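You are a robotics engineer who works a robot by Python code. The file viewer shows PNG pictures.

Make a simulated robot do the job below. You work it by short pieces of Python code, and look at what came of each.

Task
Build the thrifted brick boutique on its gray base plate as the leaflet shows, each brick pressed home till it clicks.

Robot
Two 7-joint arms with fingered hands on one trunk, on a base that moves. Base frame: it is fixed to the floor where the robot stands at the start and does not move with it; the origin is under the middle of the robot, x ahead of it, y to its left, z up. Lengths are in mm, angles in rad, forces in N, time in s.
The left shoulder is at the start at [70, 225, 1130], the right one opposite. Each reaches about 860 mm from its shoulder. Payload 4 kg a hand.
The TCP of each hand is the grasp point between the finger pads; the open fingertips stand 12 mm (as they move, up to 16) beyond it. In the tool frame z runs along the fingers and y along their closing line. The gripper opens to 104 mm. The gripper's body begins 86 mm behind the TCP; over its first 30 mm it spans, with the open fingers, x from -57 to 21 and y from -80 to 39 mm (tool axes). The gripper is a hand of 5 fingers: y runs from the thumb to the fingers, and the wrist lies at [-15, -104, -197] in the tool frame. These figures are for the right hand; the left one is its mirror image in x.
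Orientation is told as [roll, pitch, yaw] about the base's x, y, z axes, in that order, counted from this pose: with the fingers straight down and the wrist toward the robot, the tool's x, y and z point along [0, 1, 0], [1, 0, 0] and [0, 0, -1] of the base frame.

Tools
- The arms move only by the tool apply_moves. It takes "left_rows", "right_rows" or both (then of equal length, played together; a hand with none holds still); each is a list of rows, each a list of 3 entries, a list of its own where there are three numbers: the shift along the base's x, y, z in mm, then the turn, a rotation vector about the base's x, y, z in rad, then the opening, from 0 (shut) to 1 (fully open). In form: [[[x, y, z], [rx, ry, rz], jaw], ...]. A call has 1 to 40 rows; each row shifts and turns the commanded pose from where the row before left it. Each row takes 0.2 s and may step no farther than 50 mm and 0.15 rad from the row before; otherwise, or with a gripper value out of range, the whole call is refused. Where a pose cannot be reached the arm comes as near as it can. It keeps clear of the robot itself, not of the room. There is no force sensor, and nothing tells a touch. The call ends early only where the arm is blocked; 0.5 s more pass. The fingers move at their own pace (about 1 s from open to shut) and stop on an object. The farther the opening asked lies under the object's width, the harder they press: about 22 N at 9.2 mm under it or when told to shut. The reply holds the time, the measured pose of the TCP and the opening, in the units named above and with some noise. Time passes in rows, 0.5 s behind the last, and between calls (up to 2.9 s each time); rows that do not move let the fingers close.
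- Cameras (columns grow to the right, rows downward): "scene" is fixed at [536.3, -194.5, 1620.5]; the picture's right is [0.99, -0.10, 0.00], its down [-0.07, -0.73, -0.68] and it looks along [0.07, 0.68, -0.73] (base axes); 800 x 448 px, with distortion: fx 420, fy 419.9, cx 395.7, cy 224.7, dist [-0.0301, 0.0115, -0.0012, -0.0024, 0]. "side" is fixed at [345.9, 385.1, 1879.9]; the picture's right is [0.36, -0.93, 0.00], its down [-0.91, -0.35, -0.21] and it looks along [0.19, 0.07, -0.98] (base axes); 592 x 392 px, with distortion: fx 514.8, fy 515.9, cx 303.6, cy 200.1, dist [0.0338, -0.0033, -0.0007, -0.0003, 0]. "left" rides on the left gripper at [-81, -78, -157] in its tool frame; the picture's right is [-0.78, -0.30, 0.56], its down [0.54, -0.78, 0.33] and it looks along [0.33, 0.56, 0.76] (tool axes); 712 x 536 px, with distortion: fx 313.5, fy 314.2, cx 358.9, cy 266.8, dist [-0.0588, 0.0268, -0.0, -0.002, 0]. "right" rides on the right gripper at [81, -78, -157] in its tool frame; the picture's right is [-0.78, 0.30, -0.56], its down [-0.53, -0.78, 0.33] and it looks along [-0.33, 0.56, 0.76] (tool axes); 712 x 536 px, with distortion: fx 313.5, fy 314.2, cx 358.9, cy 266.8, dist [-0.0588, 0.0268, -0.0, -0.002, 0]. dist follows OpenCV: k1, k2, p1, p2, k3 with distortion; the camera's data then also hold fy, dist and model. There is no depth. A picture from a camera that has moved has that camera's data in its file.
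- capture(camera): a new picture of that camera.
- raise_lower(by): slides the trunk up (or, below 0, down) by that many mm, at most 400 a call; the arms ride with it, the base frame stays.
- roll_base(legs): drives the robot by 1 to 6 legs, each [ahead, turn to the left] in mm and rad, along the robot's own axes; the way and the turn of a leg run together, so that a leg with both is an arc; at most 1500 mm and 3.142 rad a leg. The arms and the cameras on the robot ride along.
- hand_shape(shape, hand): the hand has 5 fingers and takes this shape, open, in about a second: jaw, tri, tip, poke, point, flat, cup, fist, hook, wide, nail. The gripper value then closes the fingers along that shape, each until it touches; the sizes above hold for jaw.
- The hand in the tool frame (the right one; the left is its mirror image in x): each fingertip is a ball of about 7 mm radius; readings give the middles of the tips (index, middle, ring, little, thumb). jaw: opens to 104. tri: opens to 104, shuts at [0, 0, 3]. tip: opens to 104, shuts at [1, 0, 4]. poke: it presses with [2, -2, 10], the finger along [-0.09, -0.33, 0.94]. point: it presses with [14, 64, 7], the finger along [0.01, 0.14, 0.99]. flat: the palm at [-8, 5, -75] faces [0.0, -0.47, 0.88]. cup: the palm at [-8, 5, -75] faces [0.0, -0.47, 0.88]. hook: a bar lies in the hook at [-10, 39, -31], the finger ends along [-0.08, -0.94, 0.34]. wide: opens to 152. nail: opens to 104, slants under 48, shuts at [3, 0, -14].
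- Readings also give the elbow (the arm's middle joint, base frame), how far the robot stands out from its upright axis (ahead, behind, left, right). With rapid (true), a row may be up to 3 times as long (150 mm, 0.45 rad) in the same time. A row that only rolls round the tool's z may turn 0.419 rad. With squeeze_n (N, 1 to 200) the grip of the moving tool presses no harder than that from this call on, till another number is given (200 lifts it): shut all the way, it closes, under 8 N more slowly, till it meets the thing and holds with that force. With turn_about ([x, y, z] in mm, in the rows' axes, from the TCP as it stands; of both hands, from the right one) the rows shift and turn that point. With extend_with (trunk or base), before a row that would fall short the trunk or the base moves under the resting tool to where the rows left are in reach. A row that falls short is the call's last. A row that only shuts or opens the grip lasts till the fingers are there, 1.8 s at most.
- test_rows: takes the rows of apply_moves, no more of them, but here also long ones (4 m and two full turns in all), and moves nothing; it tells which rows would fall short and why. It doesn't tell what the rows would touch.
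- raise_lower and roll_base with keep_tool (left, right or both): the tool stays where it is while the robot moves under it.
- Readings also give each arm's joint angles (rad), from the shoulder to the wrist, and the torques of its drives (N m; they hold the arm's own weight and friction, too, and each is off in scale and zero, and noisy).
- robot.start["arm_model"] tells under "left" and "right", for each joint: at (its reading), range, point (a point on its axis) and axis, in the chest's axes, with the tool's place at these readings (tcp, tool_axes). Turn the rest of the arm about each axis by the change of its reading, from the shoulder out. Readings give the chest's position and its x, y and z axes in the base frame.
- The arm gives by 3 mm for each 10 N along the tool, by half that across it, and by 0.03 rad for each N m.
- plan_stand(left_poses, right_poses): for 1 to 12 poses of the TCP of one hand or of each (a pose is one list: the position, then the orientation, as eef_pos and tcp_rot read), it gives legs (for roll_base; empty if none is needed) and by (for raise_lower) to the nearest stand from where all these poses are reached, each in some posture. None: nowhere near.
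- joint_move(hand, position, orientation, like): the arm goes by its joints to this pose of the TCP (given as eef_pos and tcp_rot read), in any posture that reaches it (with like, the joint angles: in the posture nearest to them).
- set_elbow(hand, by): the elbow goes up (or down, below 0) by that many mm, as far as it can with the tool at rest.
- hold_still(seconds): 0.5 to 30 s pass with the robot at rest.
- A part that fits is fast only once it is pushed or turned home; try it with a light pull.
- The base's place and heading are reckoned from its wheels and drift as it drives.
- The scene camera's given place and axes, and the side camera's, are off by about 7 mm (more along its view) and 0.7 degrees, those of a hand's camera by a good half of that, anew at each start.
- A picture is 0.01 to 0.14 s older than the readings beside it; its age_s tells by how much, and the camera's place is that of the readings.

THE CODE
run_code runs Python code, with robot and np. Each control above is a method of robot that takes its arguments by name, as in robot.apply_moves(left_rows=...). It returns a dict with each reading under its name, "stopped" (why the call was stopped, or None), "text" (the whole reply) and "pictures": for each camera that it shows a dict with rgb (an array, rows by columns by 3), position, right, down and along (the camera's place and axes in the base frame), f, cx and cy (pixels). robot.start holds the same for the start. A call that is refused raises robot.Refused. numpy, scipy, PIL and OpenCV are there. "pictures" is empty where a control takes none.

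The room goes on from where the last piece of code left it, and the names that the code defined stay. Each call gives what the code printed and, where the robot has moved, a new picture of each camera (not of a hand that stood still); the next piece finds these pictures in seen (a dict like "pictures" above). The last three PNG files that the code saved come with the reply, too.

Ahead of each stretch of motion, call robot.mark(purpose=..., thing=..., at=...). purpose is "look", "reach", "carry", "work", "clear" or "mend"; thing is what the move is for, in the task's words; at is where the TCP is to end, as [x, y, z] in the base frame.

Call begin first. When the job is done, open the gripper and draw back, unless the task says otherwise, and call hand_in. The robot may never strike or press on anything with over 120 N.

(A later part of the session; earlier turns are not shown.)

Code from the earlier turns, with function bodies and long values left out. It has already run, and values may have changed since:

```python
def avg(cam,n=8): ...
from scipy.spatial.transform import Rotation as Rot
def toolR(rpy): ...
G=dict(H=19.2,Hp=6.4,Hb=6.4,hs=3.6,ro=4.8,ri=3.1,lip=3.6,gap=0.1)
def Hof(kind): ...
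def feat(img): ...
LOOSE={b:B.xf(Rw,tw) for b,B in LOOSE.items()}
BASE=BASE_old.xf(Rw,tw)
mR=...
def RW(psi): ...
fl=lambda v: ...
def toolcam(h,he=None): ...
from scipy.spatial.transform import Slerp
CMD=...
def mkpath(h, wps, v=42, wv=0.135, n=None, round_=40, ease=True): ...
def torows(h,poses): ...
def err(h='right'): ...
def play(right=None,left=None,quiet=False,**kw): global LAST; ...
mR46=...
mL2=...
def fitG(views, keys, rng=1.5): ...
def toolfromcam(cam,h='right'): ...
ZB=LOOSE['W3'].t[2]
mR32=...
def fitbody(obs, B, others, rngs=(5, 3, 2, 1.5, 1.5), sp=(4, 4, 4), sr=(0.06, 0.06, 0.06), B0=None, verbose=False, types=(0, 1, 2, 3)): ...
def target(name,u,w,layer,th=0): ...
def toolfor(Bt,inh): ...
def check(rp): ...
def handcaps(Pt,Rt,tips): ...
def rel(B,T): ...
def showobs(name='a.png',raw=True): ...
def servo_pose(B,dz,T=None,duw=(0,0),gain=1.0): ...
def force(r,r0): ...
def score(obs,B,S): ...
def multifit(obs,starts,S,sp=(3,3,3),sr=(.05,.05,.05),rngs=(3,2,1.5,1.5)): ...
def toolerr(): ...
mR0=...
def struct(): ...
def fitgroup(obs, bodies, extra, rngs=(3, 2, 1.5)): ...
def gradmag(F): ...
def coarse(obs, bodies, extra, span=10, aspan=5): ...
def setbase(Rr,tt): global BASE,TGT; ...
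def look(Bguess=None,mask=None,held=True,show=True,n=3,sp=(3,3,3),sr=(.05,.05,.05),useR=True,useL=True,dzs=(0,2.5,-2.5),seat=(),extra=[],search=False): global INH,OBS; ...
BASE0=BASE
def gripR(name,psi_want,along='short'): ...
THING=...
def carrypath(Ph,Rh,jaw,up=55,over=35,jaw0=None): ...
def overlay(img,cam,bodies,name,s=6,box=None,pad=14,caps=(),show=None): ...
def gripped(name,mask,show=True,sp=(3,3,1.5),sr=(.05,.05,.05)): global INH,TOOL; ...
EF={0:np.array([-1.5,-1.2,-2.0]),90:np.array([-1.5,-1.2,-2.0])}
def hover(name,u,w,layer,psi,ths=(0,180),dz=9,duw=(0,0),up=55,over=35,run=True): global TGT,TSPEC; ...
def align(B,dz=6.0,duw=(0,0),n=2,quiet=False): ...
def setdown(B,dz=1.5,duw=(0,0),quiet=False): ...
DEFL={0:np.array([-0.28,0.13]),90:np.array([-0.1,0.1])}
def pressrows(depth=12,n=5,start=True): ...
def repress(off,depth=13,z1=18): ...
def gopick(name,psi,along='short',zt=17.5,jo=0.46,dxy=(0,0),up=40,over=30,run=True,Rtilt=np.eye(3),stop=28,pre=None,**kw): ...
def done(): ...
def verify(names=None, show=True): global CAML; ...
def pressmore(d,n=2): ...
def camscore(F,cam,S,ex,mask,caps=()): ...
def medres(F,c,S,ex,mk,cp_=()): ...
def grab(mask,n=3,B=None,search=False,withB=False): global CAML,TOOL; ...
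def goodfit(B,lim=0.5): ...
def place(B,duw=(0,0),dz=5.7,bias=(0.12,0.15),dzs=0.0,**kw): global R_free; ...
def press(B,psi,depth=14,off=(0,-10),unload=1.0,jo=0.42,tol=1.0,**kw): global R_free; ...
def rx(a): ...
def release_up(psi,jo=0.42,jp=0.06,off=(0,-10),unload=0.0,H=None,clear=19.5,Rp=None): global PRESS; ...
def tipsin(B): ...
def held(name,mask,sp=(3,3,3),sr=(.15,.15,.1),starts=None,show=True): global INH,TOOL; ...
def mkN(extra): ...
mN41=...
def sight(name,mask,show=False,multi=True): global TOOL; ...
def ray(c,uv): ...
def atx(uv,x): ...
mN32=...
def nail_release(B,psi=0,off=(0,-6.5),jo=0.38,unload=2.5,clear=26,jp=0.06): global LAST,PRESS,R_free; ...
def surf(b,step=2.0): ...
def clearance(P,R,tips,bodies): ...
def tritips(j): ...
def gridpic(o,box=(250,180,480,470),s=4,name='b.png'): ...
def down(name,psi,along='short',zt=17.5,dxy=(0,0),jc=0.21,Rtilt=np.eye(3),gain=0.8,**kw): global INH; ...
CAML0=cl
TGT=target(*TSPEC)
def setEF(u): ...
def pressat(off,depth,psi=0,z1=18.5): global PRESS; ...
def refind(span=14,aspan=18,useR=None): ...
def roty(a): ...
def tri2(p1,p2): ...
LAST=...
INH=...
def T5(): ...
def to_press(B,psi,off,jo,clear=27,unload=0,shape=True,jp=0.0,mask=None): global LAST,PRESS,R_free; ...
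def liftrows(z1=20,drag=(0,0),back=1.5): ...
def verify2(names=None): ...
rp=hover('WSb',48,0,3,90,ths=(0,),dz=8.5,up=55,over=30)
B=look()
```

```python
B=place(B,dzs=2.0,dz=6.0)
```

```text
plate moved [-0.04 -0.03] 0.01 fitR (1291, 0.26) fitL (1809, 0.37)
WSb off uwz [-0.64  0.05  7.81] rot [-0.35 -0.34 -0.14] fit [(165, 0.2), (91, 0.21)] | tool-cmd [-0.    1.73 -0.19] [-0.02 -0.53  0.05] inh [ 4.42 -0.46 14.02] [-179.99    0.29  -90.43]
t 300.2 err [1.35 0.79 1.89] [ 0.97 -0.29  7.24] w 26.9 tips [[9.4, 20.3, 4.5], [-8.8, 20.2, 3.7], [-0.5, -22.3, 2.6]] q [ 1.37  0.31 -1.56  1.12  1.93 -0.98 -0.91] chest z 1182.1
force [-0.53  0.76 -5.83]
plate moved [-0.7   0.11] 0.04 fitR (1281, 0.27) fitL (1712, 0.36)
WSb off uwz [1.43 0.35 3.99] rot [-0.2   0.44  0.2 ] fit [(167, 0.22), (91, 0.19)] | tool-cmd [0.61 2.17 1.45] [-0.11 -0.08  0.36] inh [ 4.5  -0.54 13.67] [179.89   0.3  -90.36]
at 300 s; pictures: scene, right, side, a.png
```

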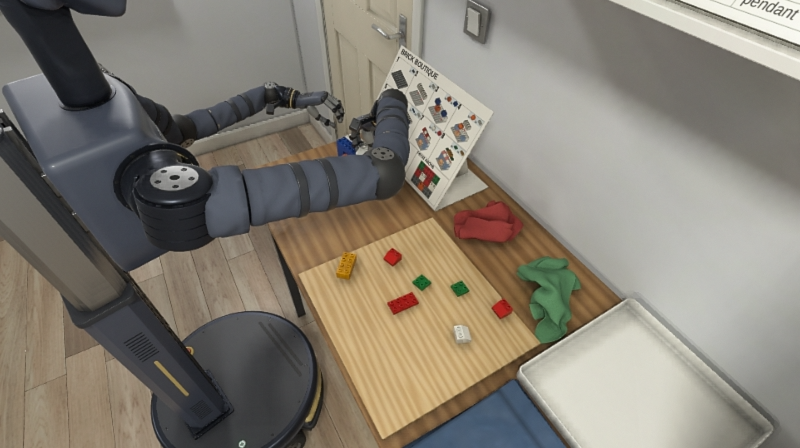

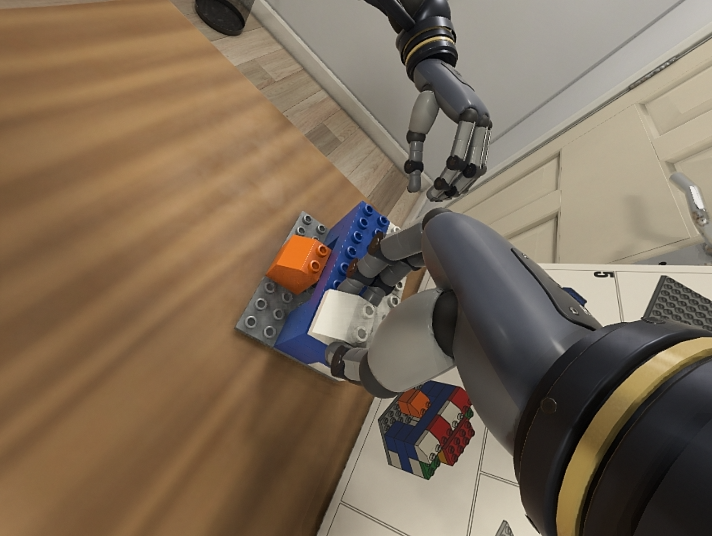

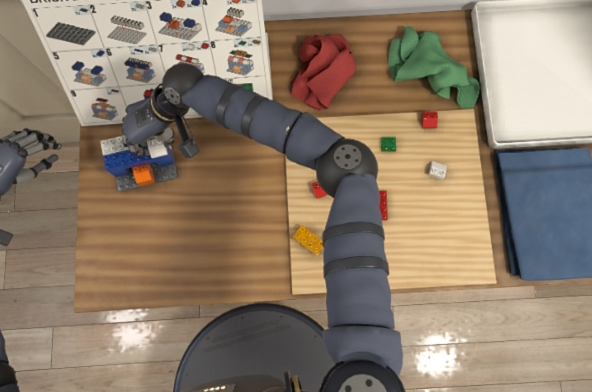

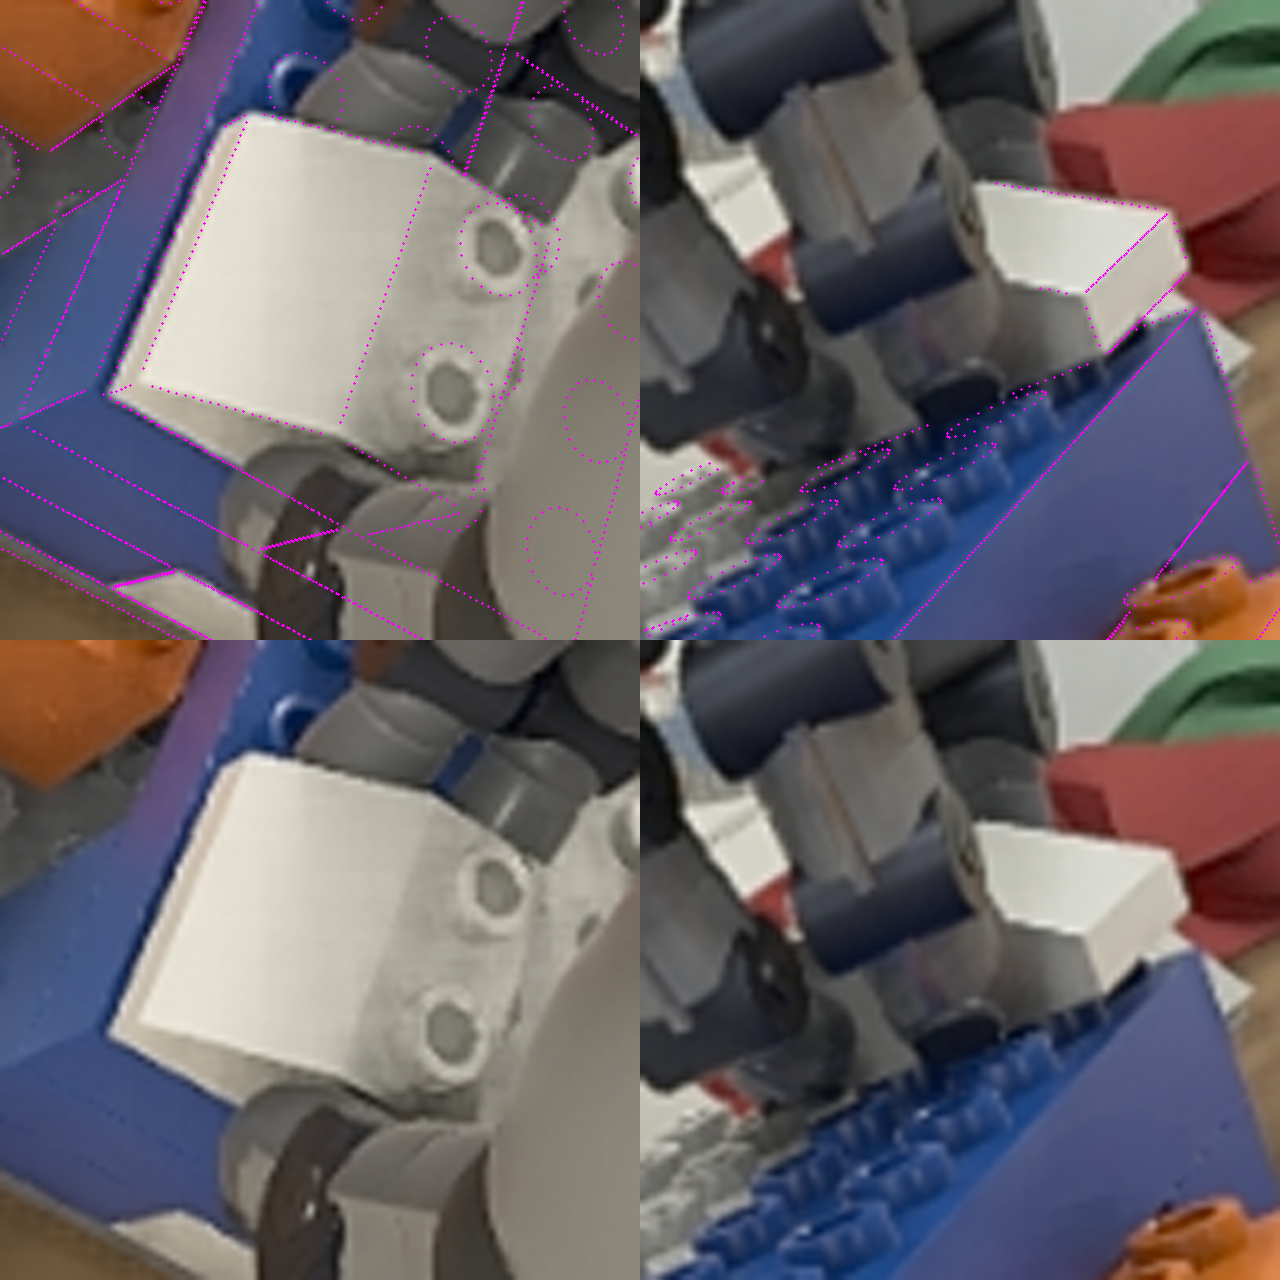

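```python
P,R,j=CMD['right']; P1=P+[0,0,3.6]; P2=P1+BASE.R@[-1.4,-0.3,0]
play(right=[(P1,R,j),(P2,R,j)],quiet=True); R_free=LAST; B=look(show=False); d,a=rel(B,TGT)
setdown(B,2.0,(0.0,0.1)); print('force',force(LAST,R_free)); B=look(seat=(4,))
```

```text
plate moved [ 0.82 -0.03] -0.09 fitR (1271, 0.25) fitL (1740, 0.37)
WSb off uwz [1.08 0.09 4.31] rot [-0.08  0.45  0.2 ] fit [(168, 0.21), (91, 0.25)] | tool-cmd [ 2.44  2.11 -1.74] [-0.16 -0.14  0.3 ] inh [ 4.48 -0.57 13.78] [-179.94    0.23  -90.33]
t 301.7 err [1.11 0.09 1.3 ] [-4.01 -5.6   1.72] w 26.9 tips [[9.4, 20.3, 4.5], [-8.8, 20.2, 3.7], [-0.5, -22.3, 2.6]] q [ 1.4   0.3  -1.6   1.13  1.94 -0.96 -0.88] chest z 1180.7
force [-0.   -0.29 -2.71]
plate moved [-0.39  0.01] 0.06 fitR (1300, 0.25) fitL (1711, 0.36)
WSb off uwz [-1.46  0.02  3.99] rot [-0.14 -0.45 -0.26] fit [(169, 0.22), (85, 0.24)] | tool-cmd [0.58 2.04 0.39] [-0.1  -0.41  0.05] inh [ 4.46 -0.54 13.91] [179.85   0.41 -90.37]
at 302 s; pictures: scene, side, a.png
```

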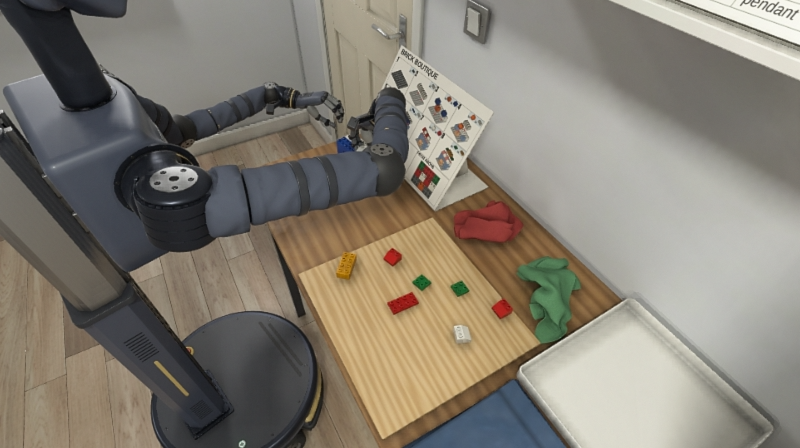

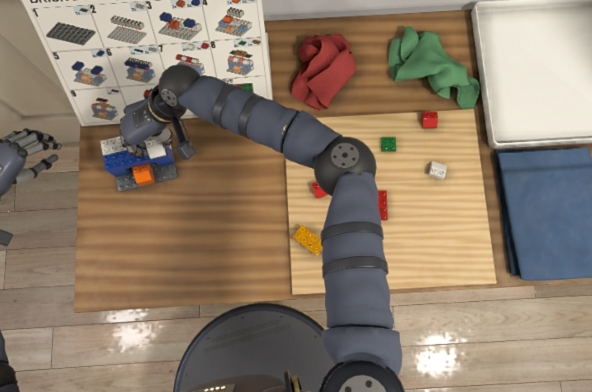

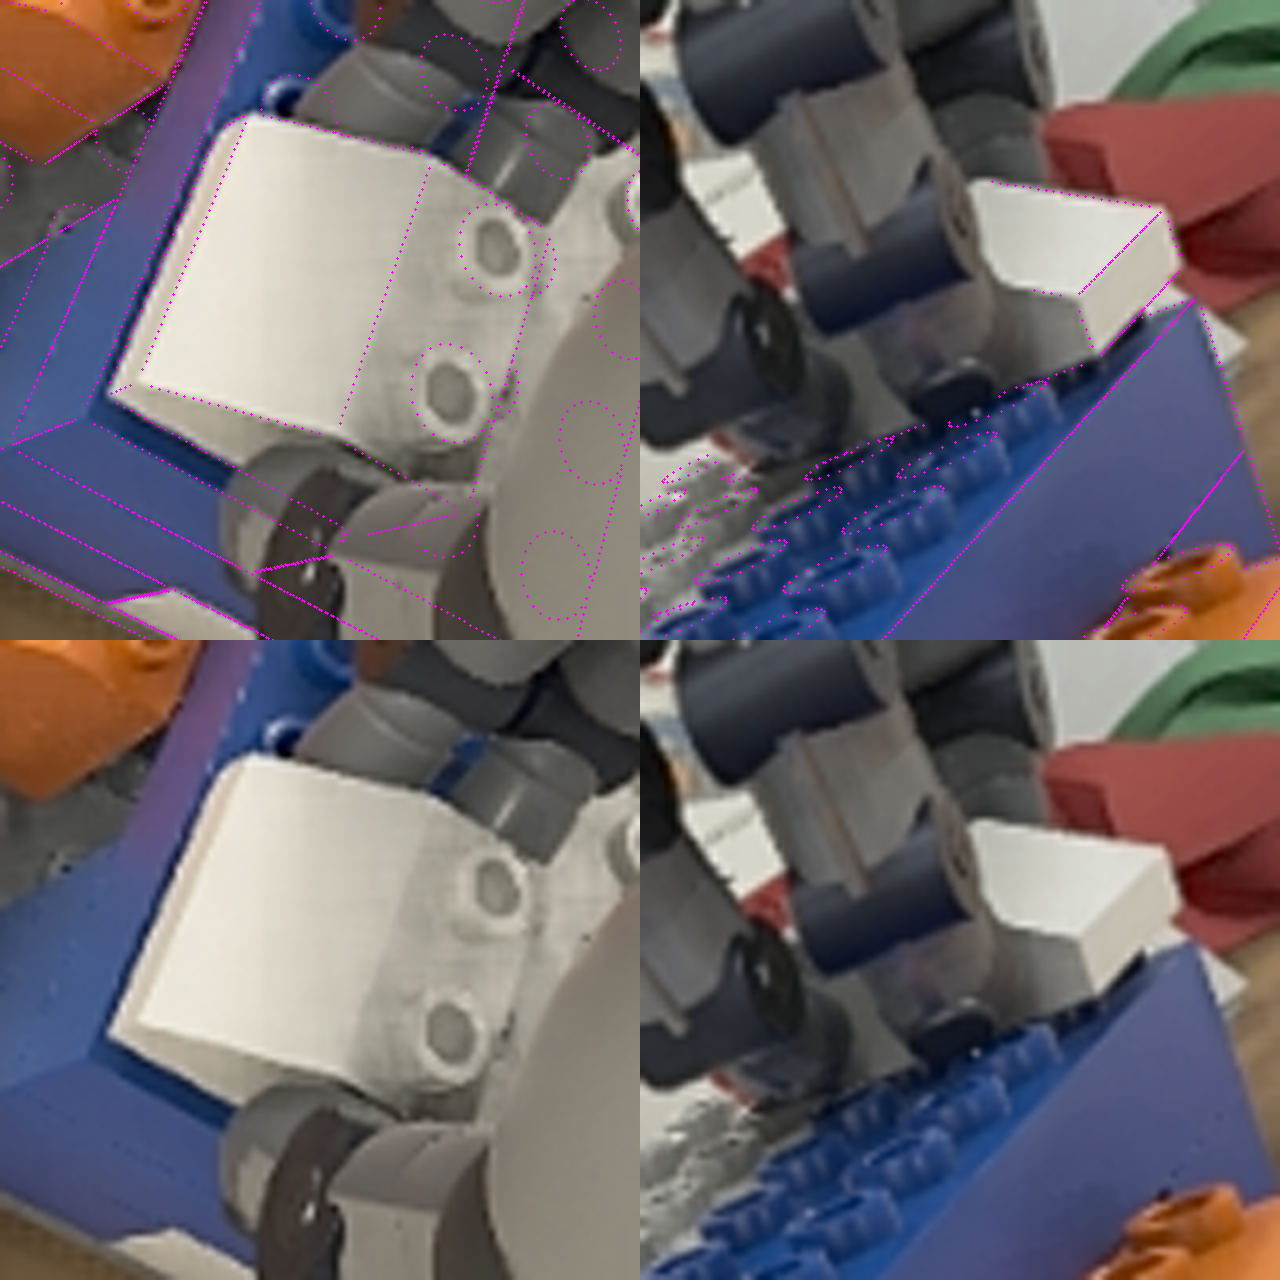

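```python
P,R,j=CMD['right']
play(right=[(P+BASE.R@[x,0,z],R,j) for x,z in ((0.9,-0.2),(1.6,-0.5),(2.2,-0.8))]); print('force',force(LAST,R_free)); B=look(seat=(4,))
```

```text
t 302.4 err [0.62 2.17 1.5 ] [-3.53 -2.81  1.72] w 26.9 tips [[9.4, 20.3, 4.5], [-8.8, 20.2, 3.7], [-0.5, -22.3, 2.6]] q [ 1.4   0.31 -1.6   1.13  1.94 -0.96 -0.89] chest z 1180.8
force [ 0.95 -0.45 -3.89]
plate moved [-0.18 -0.25] -0.09 fitR (1255, 0.24) fitL (1679, 0.35)
WSb off uwz [0.07 0.18 3.46] rot [-0.37 -0.39 -0.07] fit [(164, 0.21), (81, 0.22)] | tool-cmd [-0.15  1.79  0.66] [-0.1  -0.4   0.08] inh [ 4.38 -0.41 13.91] [179.63   0.36 -90.44]
at 302 s; pictures: scene, side, a.png
```

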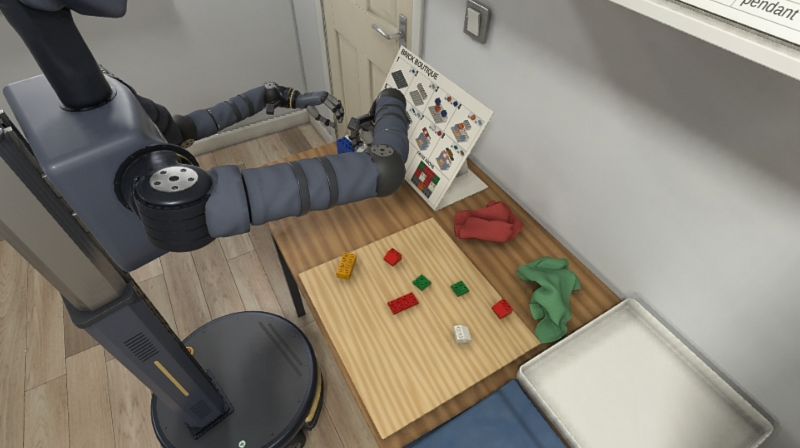

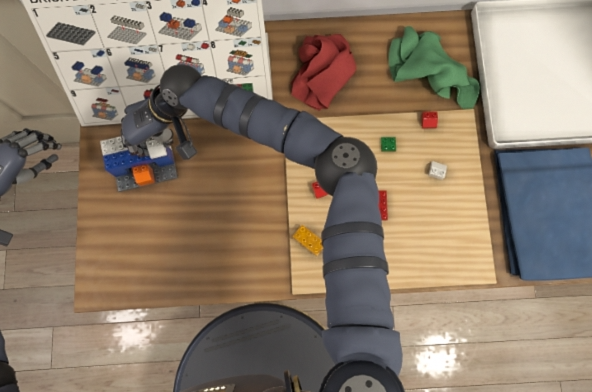

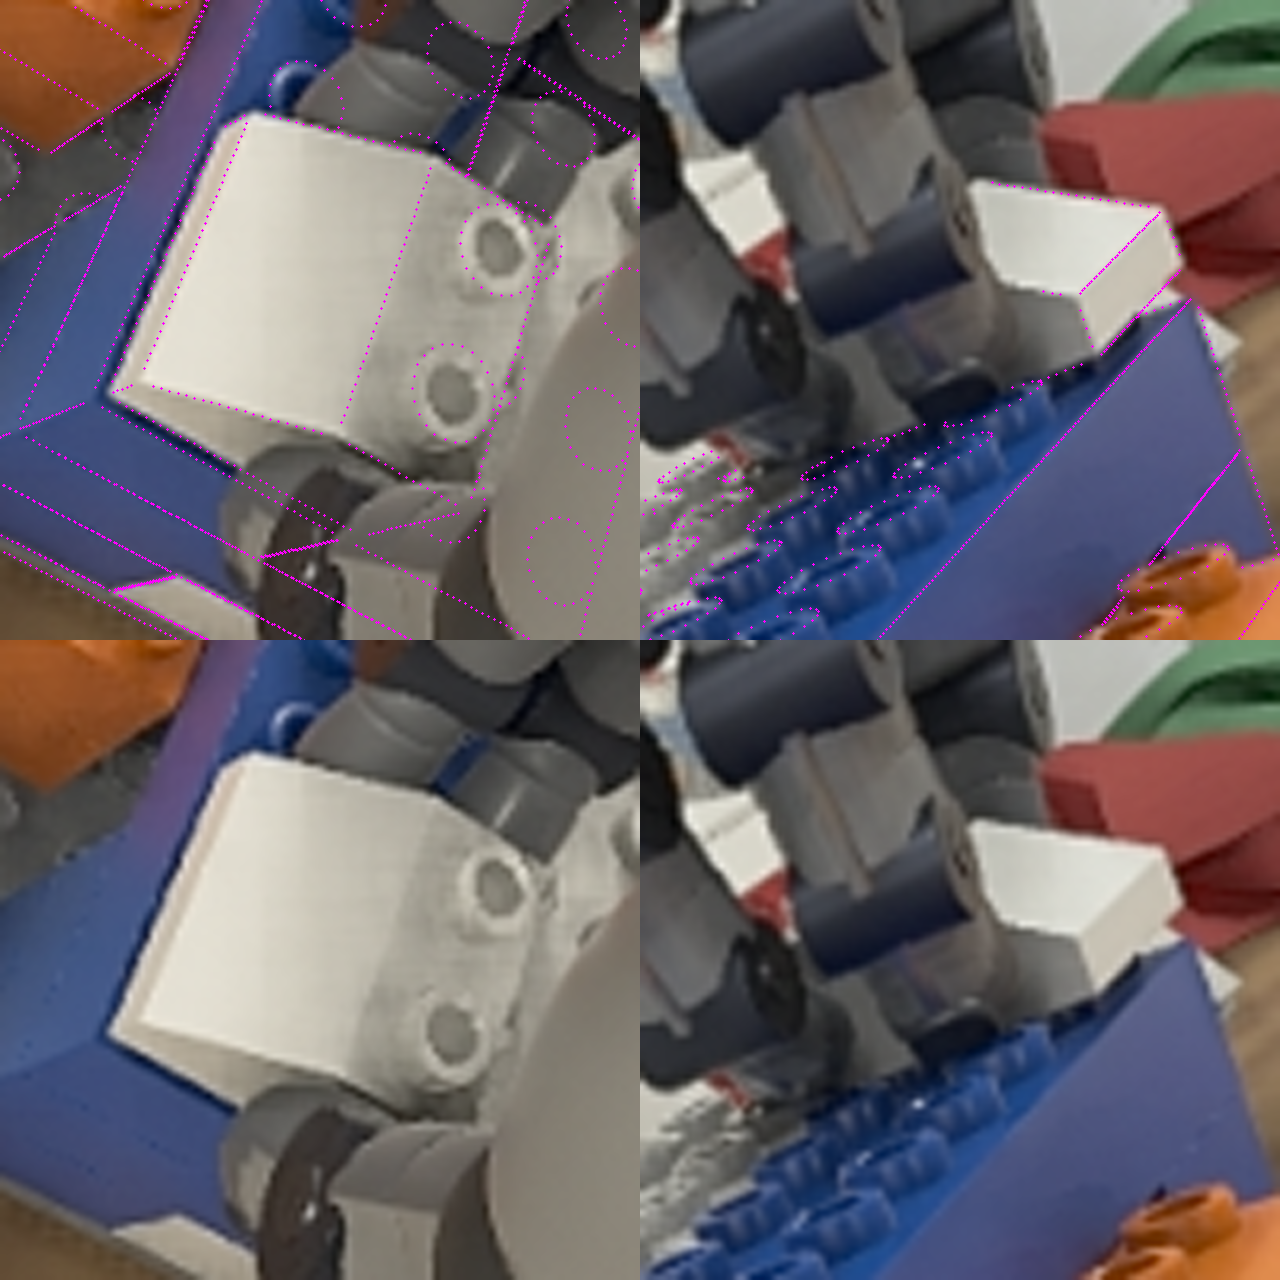

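```python
def turn_to_press(B,psi,off,jo=0.42,unload=1.5,jp=0.06,clear=20.5):
    global PRESS,R_free
    robot.mark(purpose='work',thing=THING[B.name],at=fl(TGT.t+[0,0,Hof(B.spec[2])+14]))
    P,R,j=CMD['right']; Rp=RW(psi); top=TGT.t+[0,0,Hof(TGT.spec[2])+G['hs']]+Rp@[off[0],off[1],0]; Pb=top+[0,0,clear]-BASE.R@EF[psi]
    PRESS=dict(top=top,R=Rp,psi=psi,jp=jp,Pb=Pb); Pa=P+[0,0,unload]; hi=np.r_[Pa[:2],Pb[2]+2]
    rp=[(Pa,R,jo),(Pa,R,jo),(Pa*.65+hi*.35,R,jo),(Pa*.2+hi*.8,R,jo)]
    sv=list(CMD['right']); CMD['right']=list(rp[-1]); sl=Slerp([0,1],Rot.from_matrix([R,Rp]))
    rp+=mkpath('right',[(hi,sl(0.08).as_matrix(),jo),((hi+Pb)/2,sl(0.6).as_matrix(),jp),(Pb,Rp,jp)],wv=0.14,round_=0); CMD['right']=sv
    if not check(rp): return B
    play(right=rp); R_free=LAST
    return look(Bguess=B,held=False,dzs=(0,),seat=(3.8,),mask=mR0)
setEF(48)
B=turn_to_press(B,0,(0,-4.5)); print(tipsin(TGT))
```

```text
t 306.3 err [ 0.9   0.29 -0.09] [2.08 3.96 1.28] w 6.3 tips [[9.0, 9.5, 4.1], [-9.3, 10.2, 4.0], [0.0, -11.7, 3.5]] q [ 1.64  0.24 -1.89  1.6   0.95 -1.2   1.6 ] chest z 1181.0
plate moved [ 1.39 -0.05] 0.11 fitR (1933, 0.27) fitL (1769, 0.35)
WSb off uwz [0.23 0.14 3.5 ] rot [-0.09  0.34 -0.27] fit [(121, 0.11), (209, 0.27)] | tool-cmd [ 1.2   0.97 -1.58] [-0.22  0.09  0.41]
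[[-7.9, 3.6, 40.6], [10.4, 4.4, 40.7], [1.2, -17.6, 41.3]]
at 306 s; pictures: scene, right, side, a.png
```

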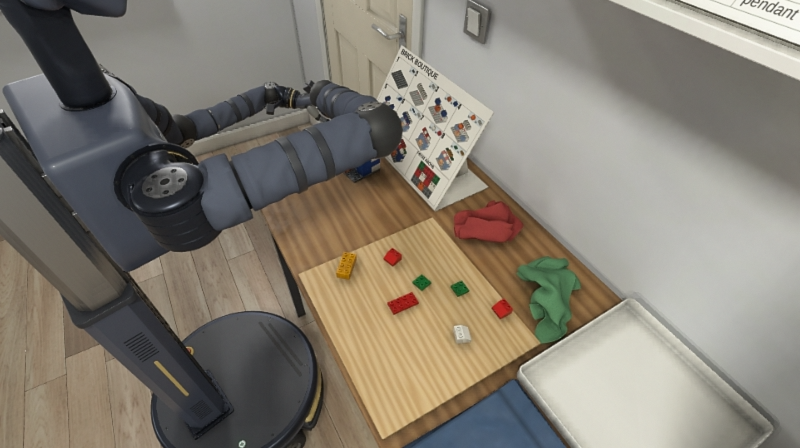

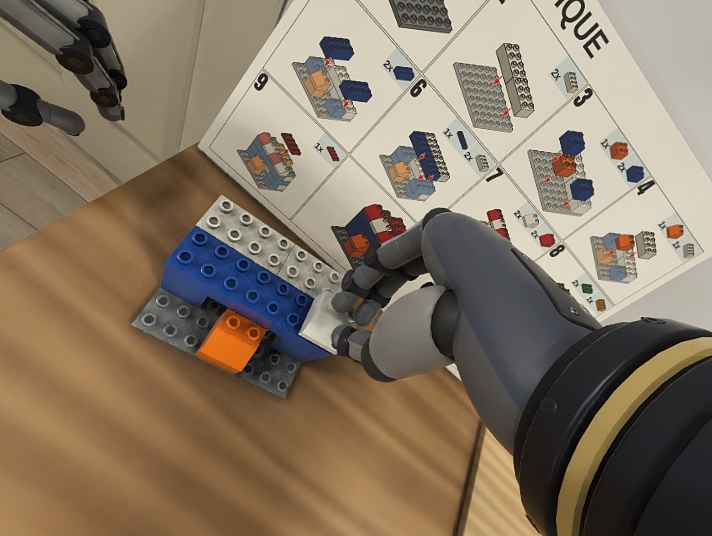

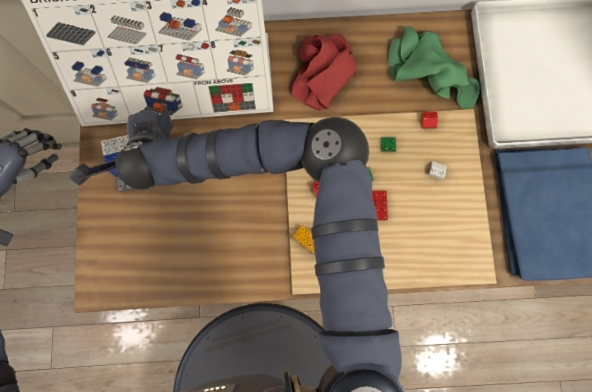

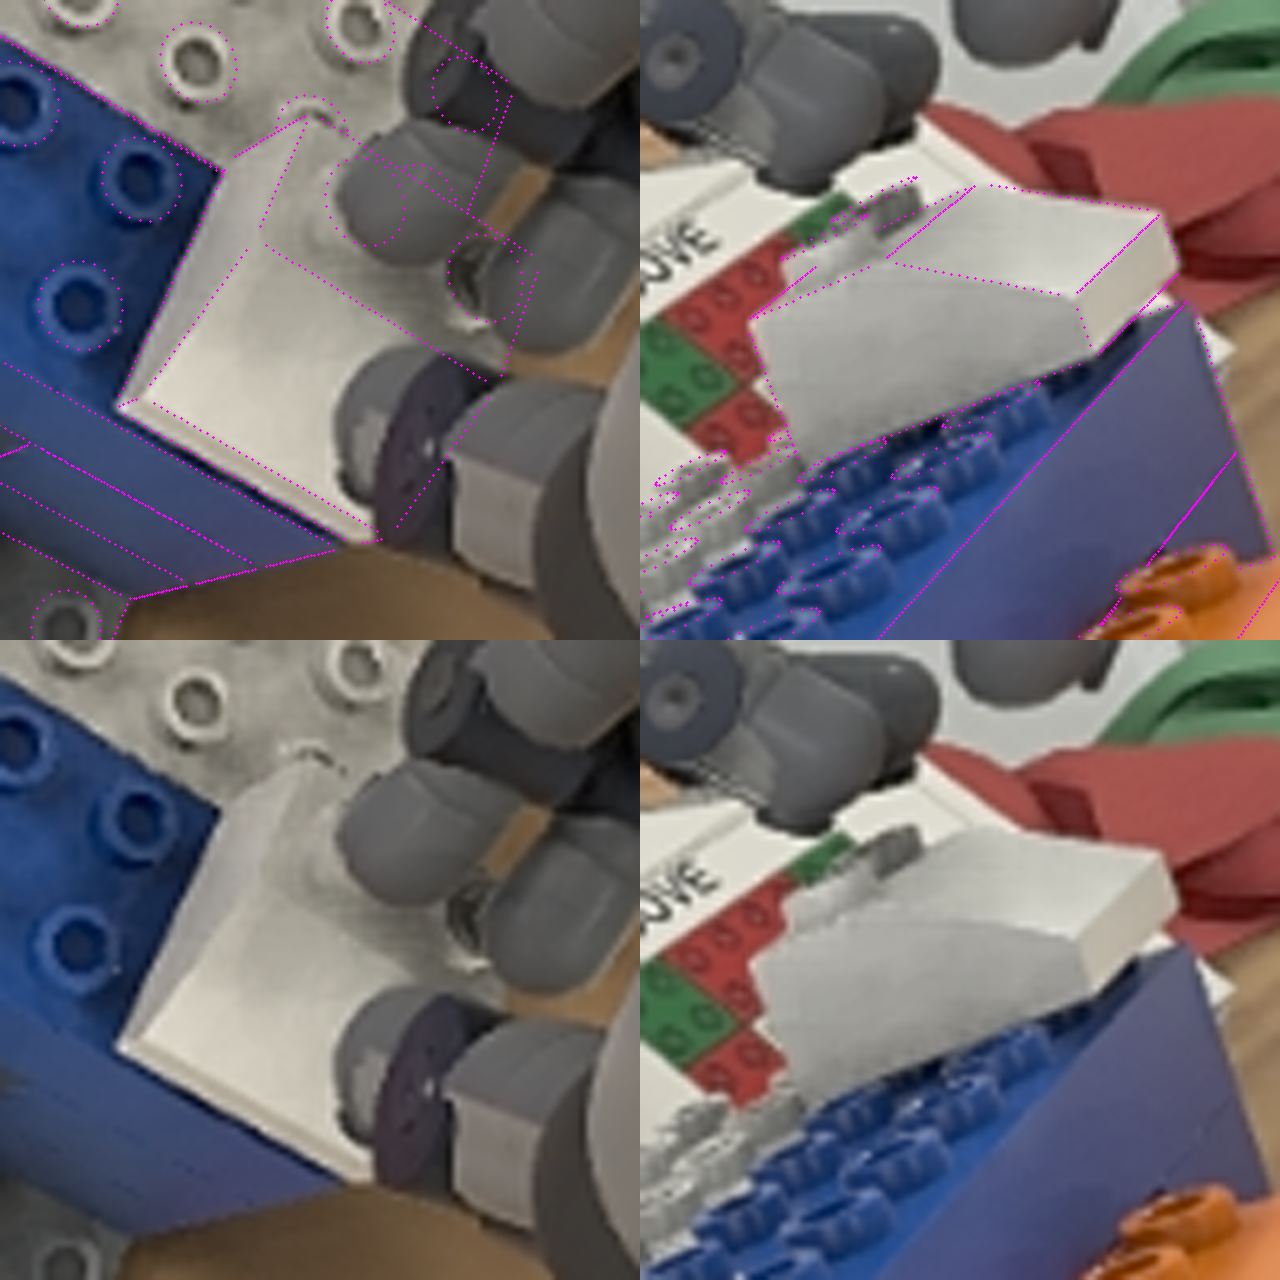

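```python
def press_now(B,ytip,depth,xoff=0.0,defl=None,seat=(0,2)):
    # aim the two fingertips at a line ytip from the brick's middle, with the arm's error as just measured
    psi=PRESS['psi']; EF[psi]=BASE.R.T@(TOOL[0]-CMD['right'][0]); t=np.array(LAST['right_fingertips'])[:2].mean(0)
    PRESS['top']=TGT.t+[0,0,Hof(B.spec[2])+G['hs']]+PRESS['R']@[xoff-t[0],ytip-t[1],0]
    if defl is not None: DEFL[psi]=np.array(defl)
    rp=pressrows(depth); at=PRESS['at']; rp=[(at(17.5),PRESS['R'],PRESS['jp'])]+rp
    play(right=rp); print('force',force(LAST,R_free)); B=look(Bguess=B,held=False,dzs=(0,),seat=seat,mask=mR0); print('tool-top',BASE.R.T@(TOOL[0]-PRESS['top']),tipsin(TGT)); return B
B=press_now(B,6.3,16,defl=(-0.25,0.07))
```

```text
t 308.0 err [-0.33  6.86 15.53] [ 26.82 -11.43   7.47] w 6.2 tips [[7.8, 7.4, 4.1], [-9.0, 9.4, 3.4], [0.0, -11.7, 3.5]] q [ 1.61  0.24 -1.9   1.59  0.89 -1.18  1.62] chest z 1182.3
force [  5.19  -3.7  -26.83]
(searched)
plate moved [-1.53  1.3 ] 0.09 fitR (1904, 0.28) fitL (1714, 0.38)
WSb off uwz [ 0.31  0.18 -0.01] rot [ 0.43 -0.31  0.03] fit [(95, 0.1), (152, 0.27)] | tool-cmd [-5.17  4.65 14.94] [1.35 0.92 0.61]
tool-top [-1.87  2.41 11.52] [[-8.4, 4.9, 31.5], [8.4, 7.0, 32.0], [-0.5, -14.1, 31.5]]
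at 308 s; pictures: scene, right, side, a.png
```

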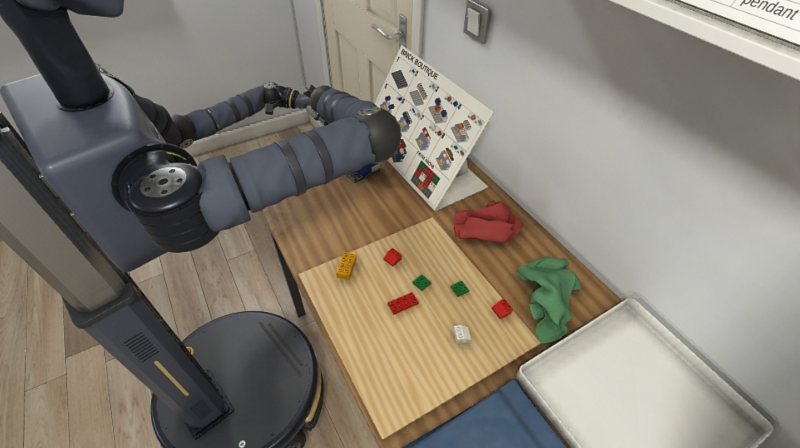

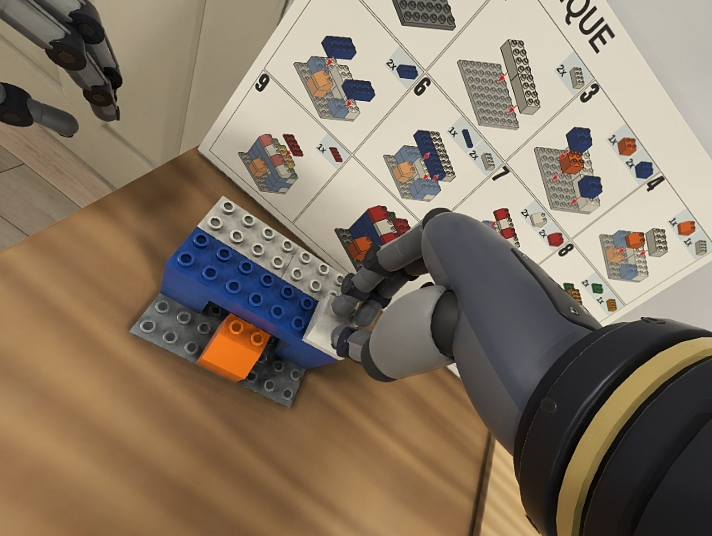

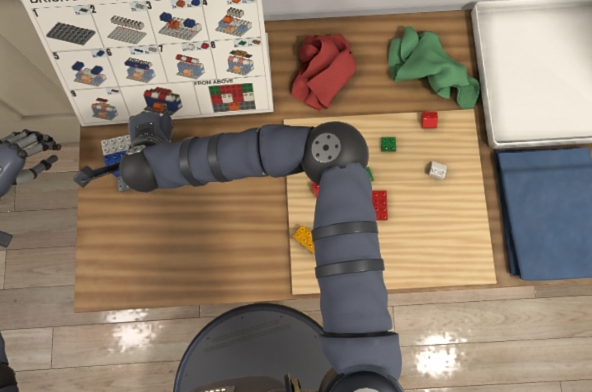

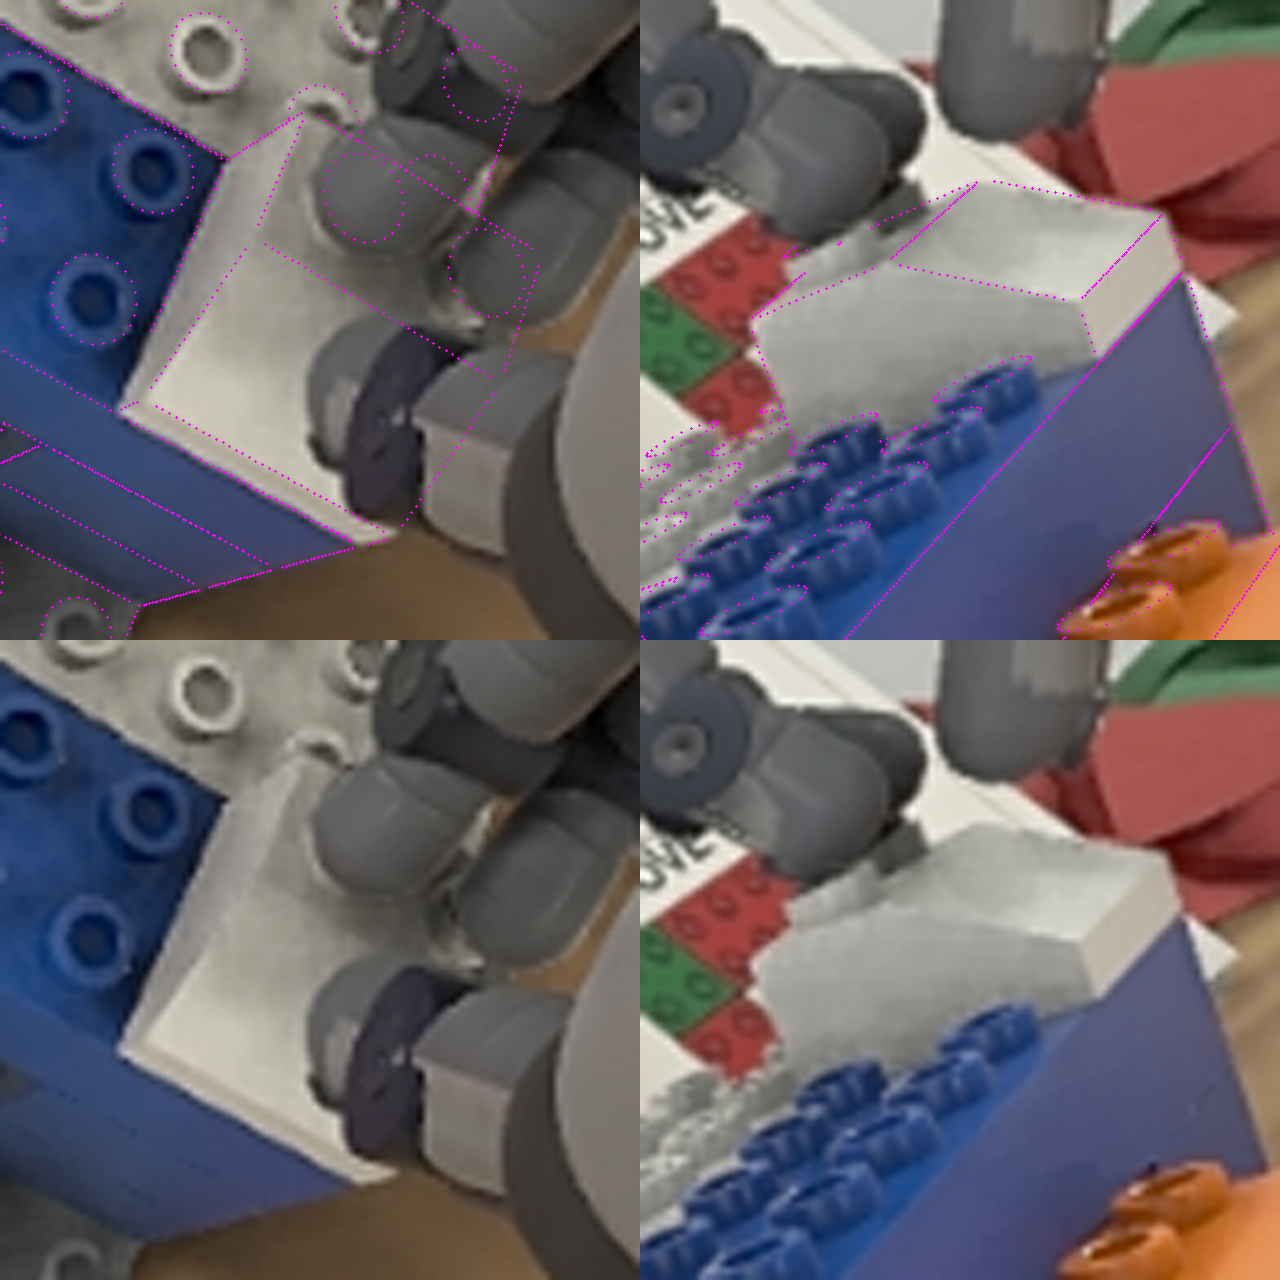

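```python
done()
NT=np.array([0.9,-30,-14.8]); NI=np.array([0.9,29.6,-14.1])
def nailpose(name,psi,tilt=-7,along='short',hth=7.6):
    B=LOOSE[name]; Rg,ps=gripR(name,psi,along); Rt_=Rg@rx(tilt); Pg=B.t-Rt_@((NT+NI)/2+[0.3,0.3,0]); Pg[2]=ZB+hth-(Rt_@NT)[2]; return Pg,Rt_,ps
def gonail(name,psi,tilt=-7,along='short',stop=36,pre=None,up=25,over=20,run=True,**kw):
    global LAST
    Pg,Rt_,ps=nailpose(name,psi,tilt,along); sv=list(CMD['right']); pre=pre or []
    if pre: CMD['right']=list(pre[-1])
    rp=pre+carrypath(Pg+[0,0,stop],Rt_,0.85,up=up,over=over); CMD['right']=sv; print(name,'psi',round(ps,1),'rows',len(rp))
    if not check(rp): return None
    if run:
        robot.mark(purpose='reach',thing=THING[name],at=fl(Pg)); play(right=rp,**kw)
        LAST=robot.hand_shape(shape='nail',hand='right'); CMD['right'][2]=1.0; print(LAST['right_fingertips'])
    return rp
rp=gonail('RSb',-10,pre=liftrows(20,back=0.5))
if rp:
    verify2(); B=sight('RSb',mR|mN41,show=True)
```

```text
RSb psi -12.5 rows 27
t 313.7 err [ 1.49  0.55 -0.36] [2.77 3.58 4.06] w 89.3 tips [[9.3, 50.6, 4.9], [-7.9, 51.0, 4.3], [-0.4, -51.8, 2.5]] q [ 1.62  1.48 -2.11  1.57  0.98 -0.4   0.81] chest z 1179.4
[[0.4, 59.3, 2.6], [-8.6, -2.9, -45.2], [-24.5, -6.7, -56.4], [-35.8, -7.7, -60.9], [-0.7, -58.9, 2.4]]
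moved [ 1.22 -1.52] -0.07 (1891, 0.36) drift [3.51 4.28] 8.7
verify WSb dz 0.17 tilt [ 0.62 -0.03] [(181, 0.31)] plate moved [-0.01 -0.  ] 0.0
RSb shift [-0.2   0.07  0.  ] -0.0 [(213, 0.15)] tool-cmd [1.9  1.29 0.62]
at 315 s; pictures: scene, right, side, v.png, a.png
```

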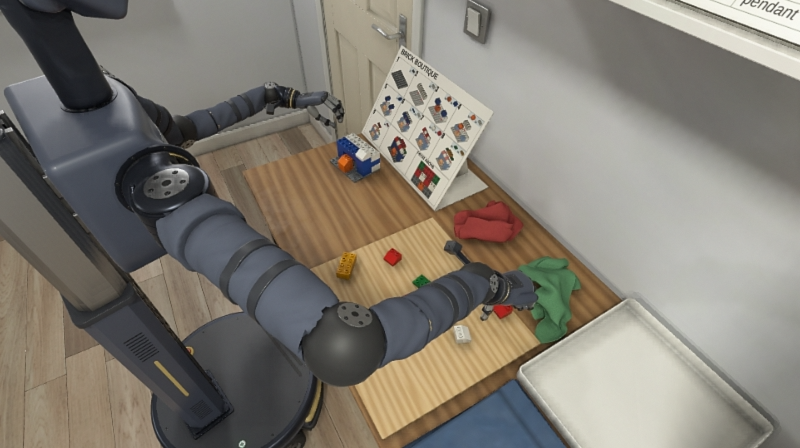

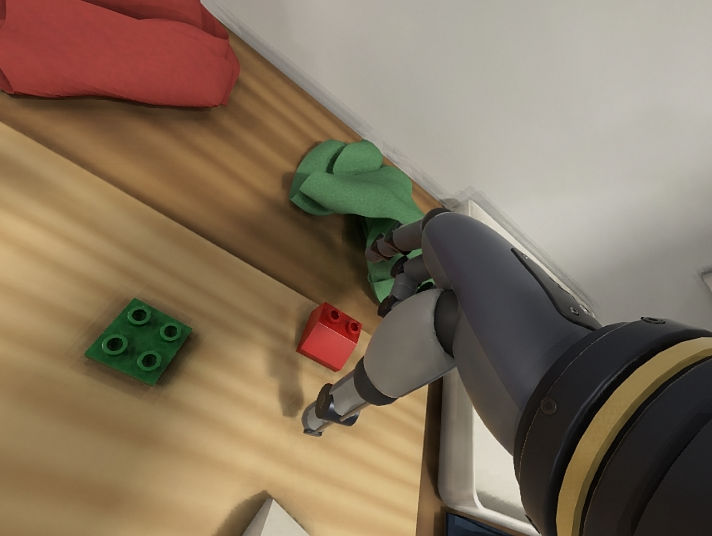

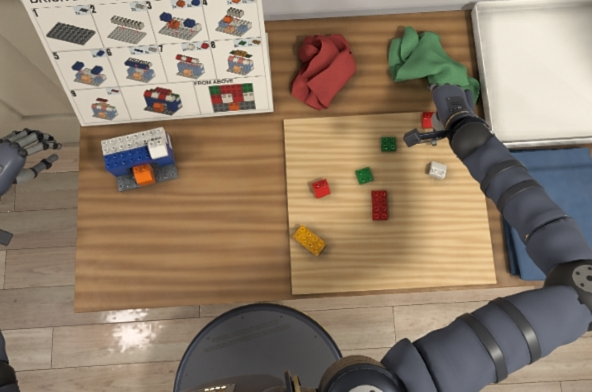

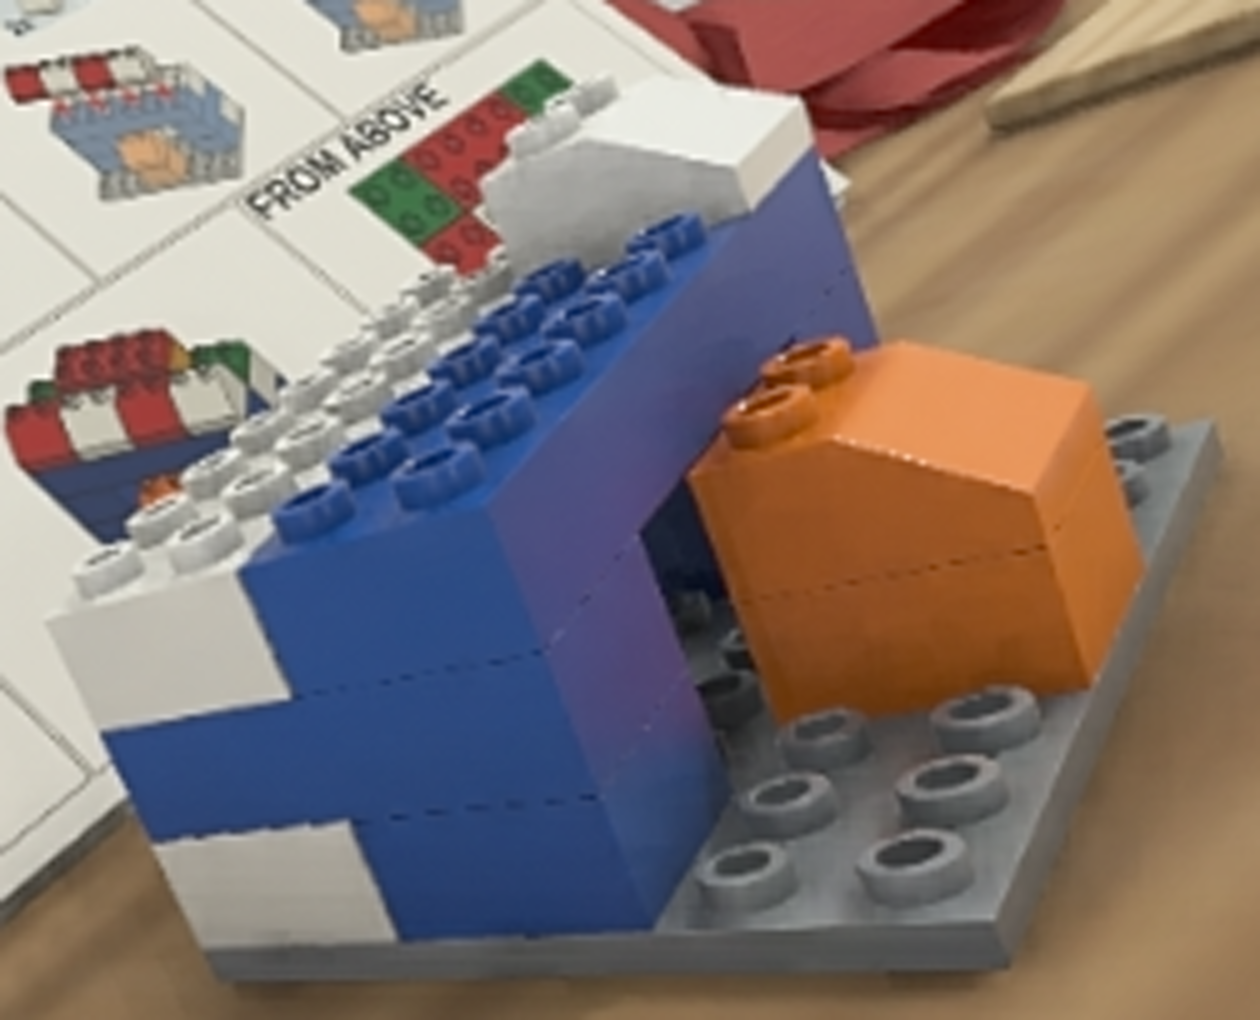

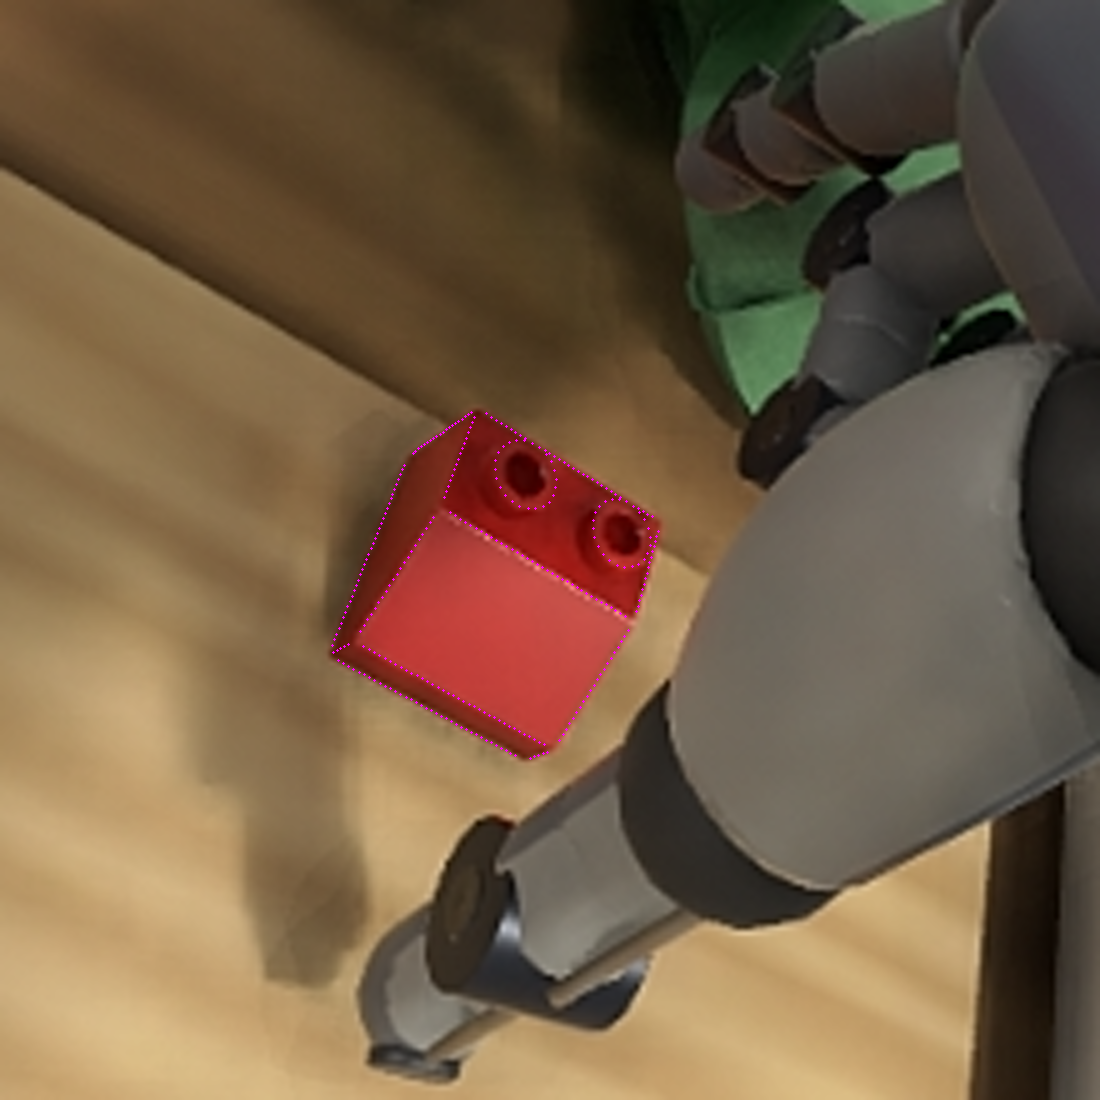

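```python
def naildown(name,psi,tilt=-7,along='short',hth=7.6,jo=0.41,jc=0.2,sq=6,mask=None,lift=(4,11,19,27)):
    global INH,R_free
    B=LOOSE[name]; Pg,Rt_,ps=nailpose(name,psi,tilt,along,hth); e=TOOL[0]-CMD['right'][0]; Pc=Pg-0.8*e; h=CMD['right'][0][2]-Pc[2]; R_free=LAST
    rp=[(Pc+[0,0,z],Rt_,jo) for z in (h-1.5,h-4,h-7,h-11,15,7.5,2.5,0)]
    if not check(rp): return None
    play(right=rp,quiet=True); print('force',force(LAST,R_free),LAST['right_fingertips'][4])
    play(right=[(Pc,Rt_,jc)],squeeze_n=sq); INH=B.xf(Rt_.T,-Rt_.T@(Pg+[0,0,3]))
    B2=gripped(name,mask); print(tipsin(B2)); return B2
B=naildown('RSb',-10,mask=mN32)
```

```text
force [-0.32 -3.82 -5.12] [1.1, -28.5, -15.3]
t 318.3 err [1.12 0.52 1.04] [2.26 2.26 2.01] w 29.7 tips [[2.1, 21.4, -15.5], [-10.0, -3.7, -59.4], [1.9, -21.8, -15.5]] q [ 1.5   1.42 -2.11  1.51  0.81 -0.32  1.  ] chest z 1179.5
gripped RSb t=[ 1.16  0.69 -1.7 ] rpy=[172.62   0.16 179.72] [(125, 0.12)] lift 0.41 tilt [-0.59 -0.05]
[[-0.8, 18.8, 16.3], [11.3, -11.8, 56.6], [-0.8, -24.1, 10.8]]
at 318 s; pictures: scene, right, side, a.png
```

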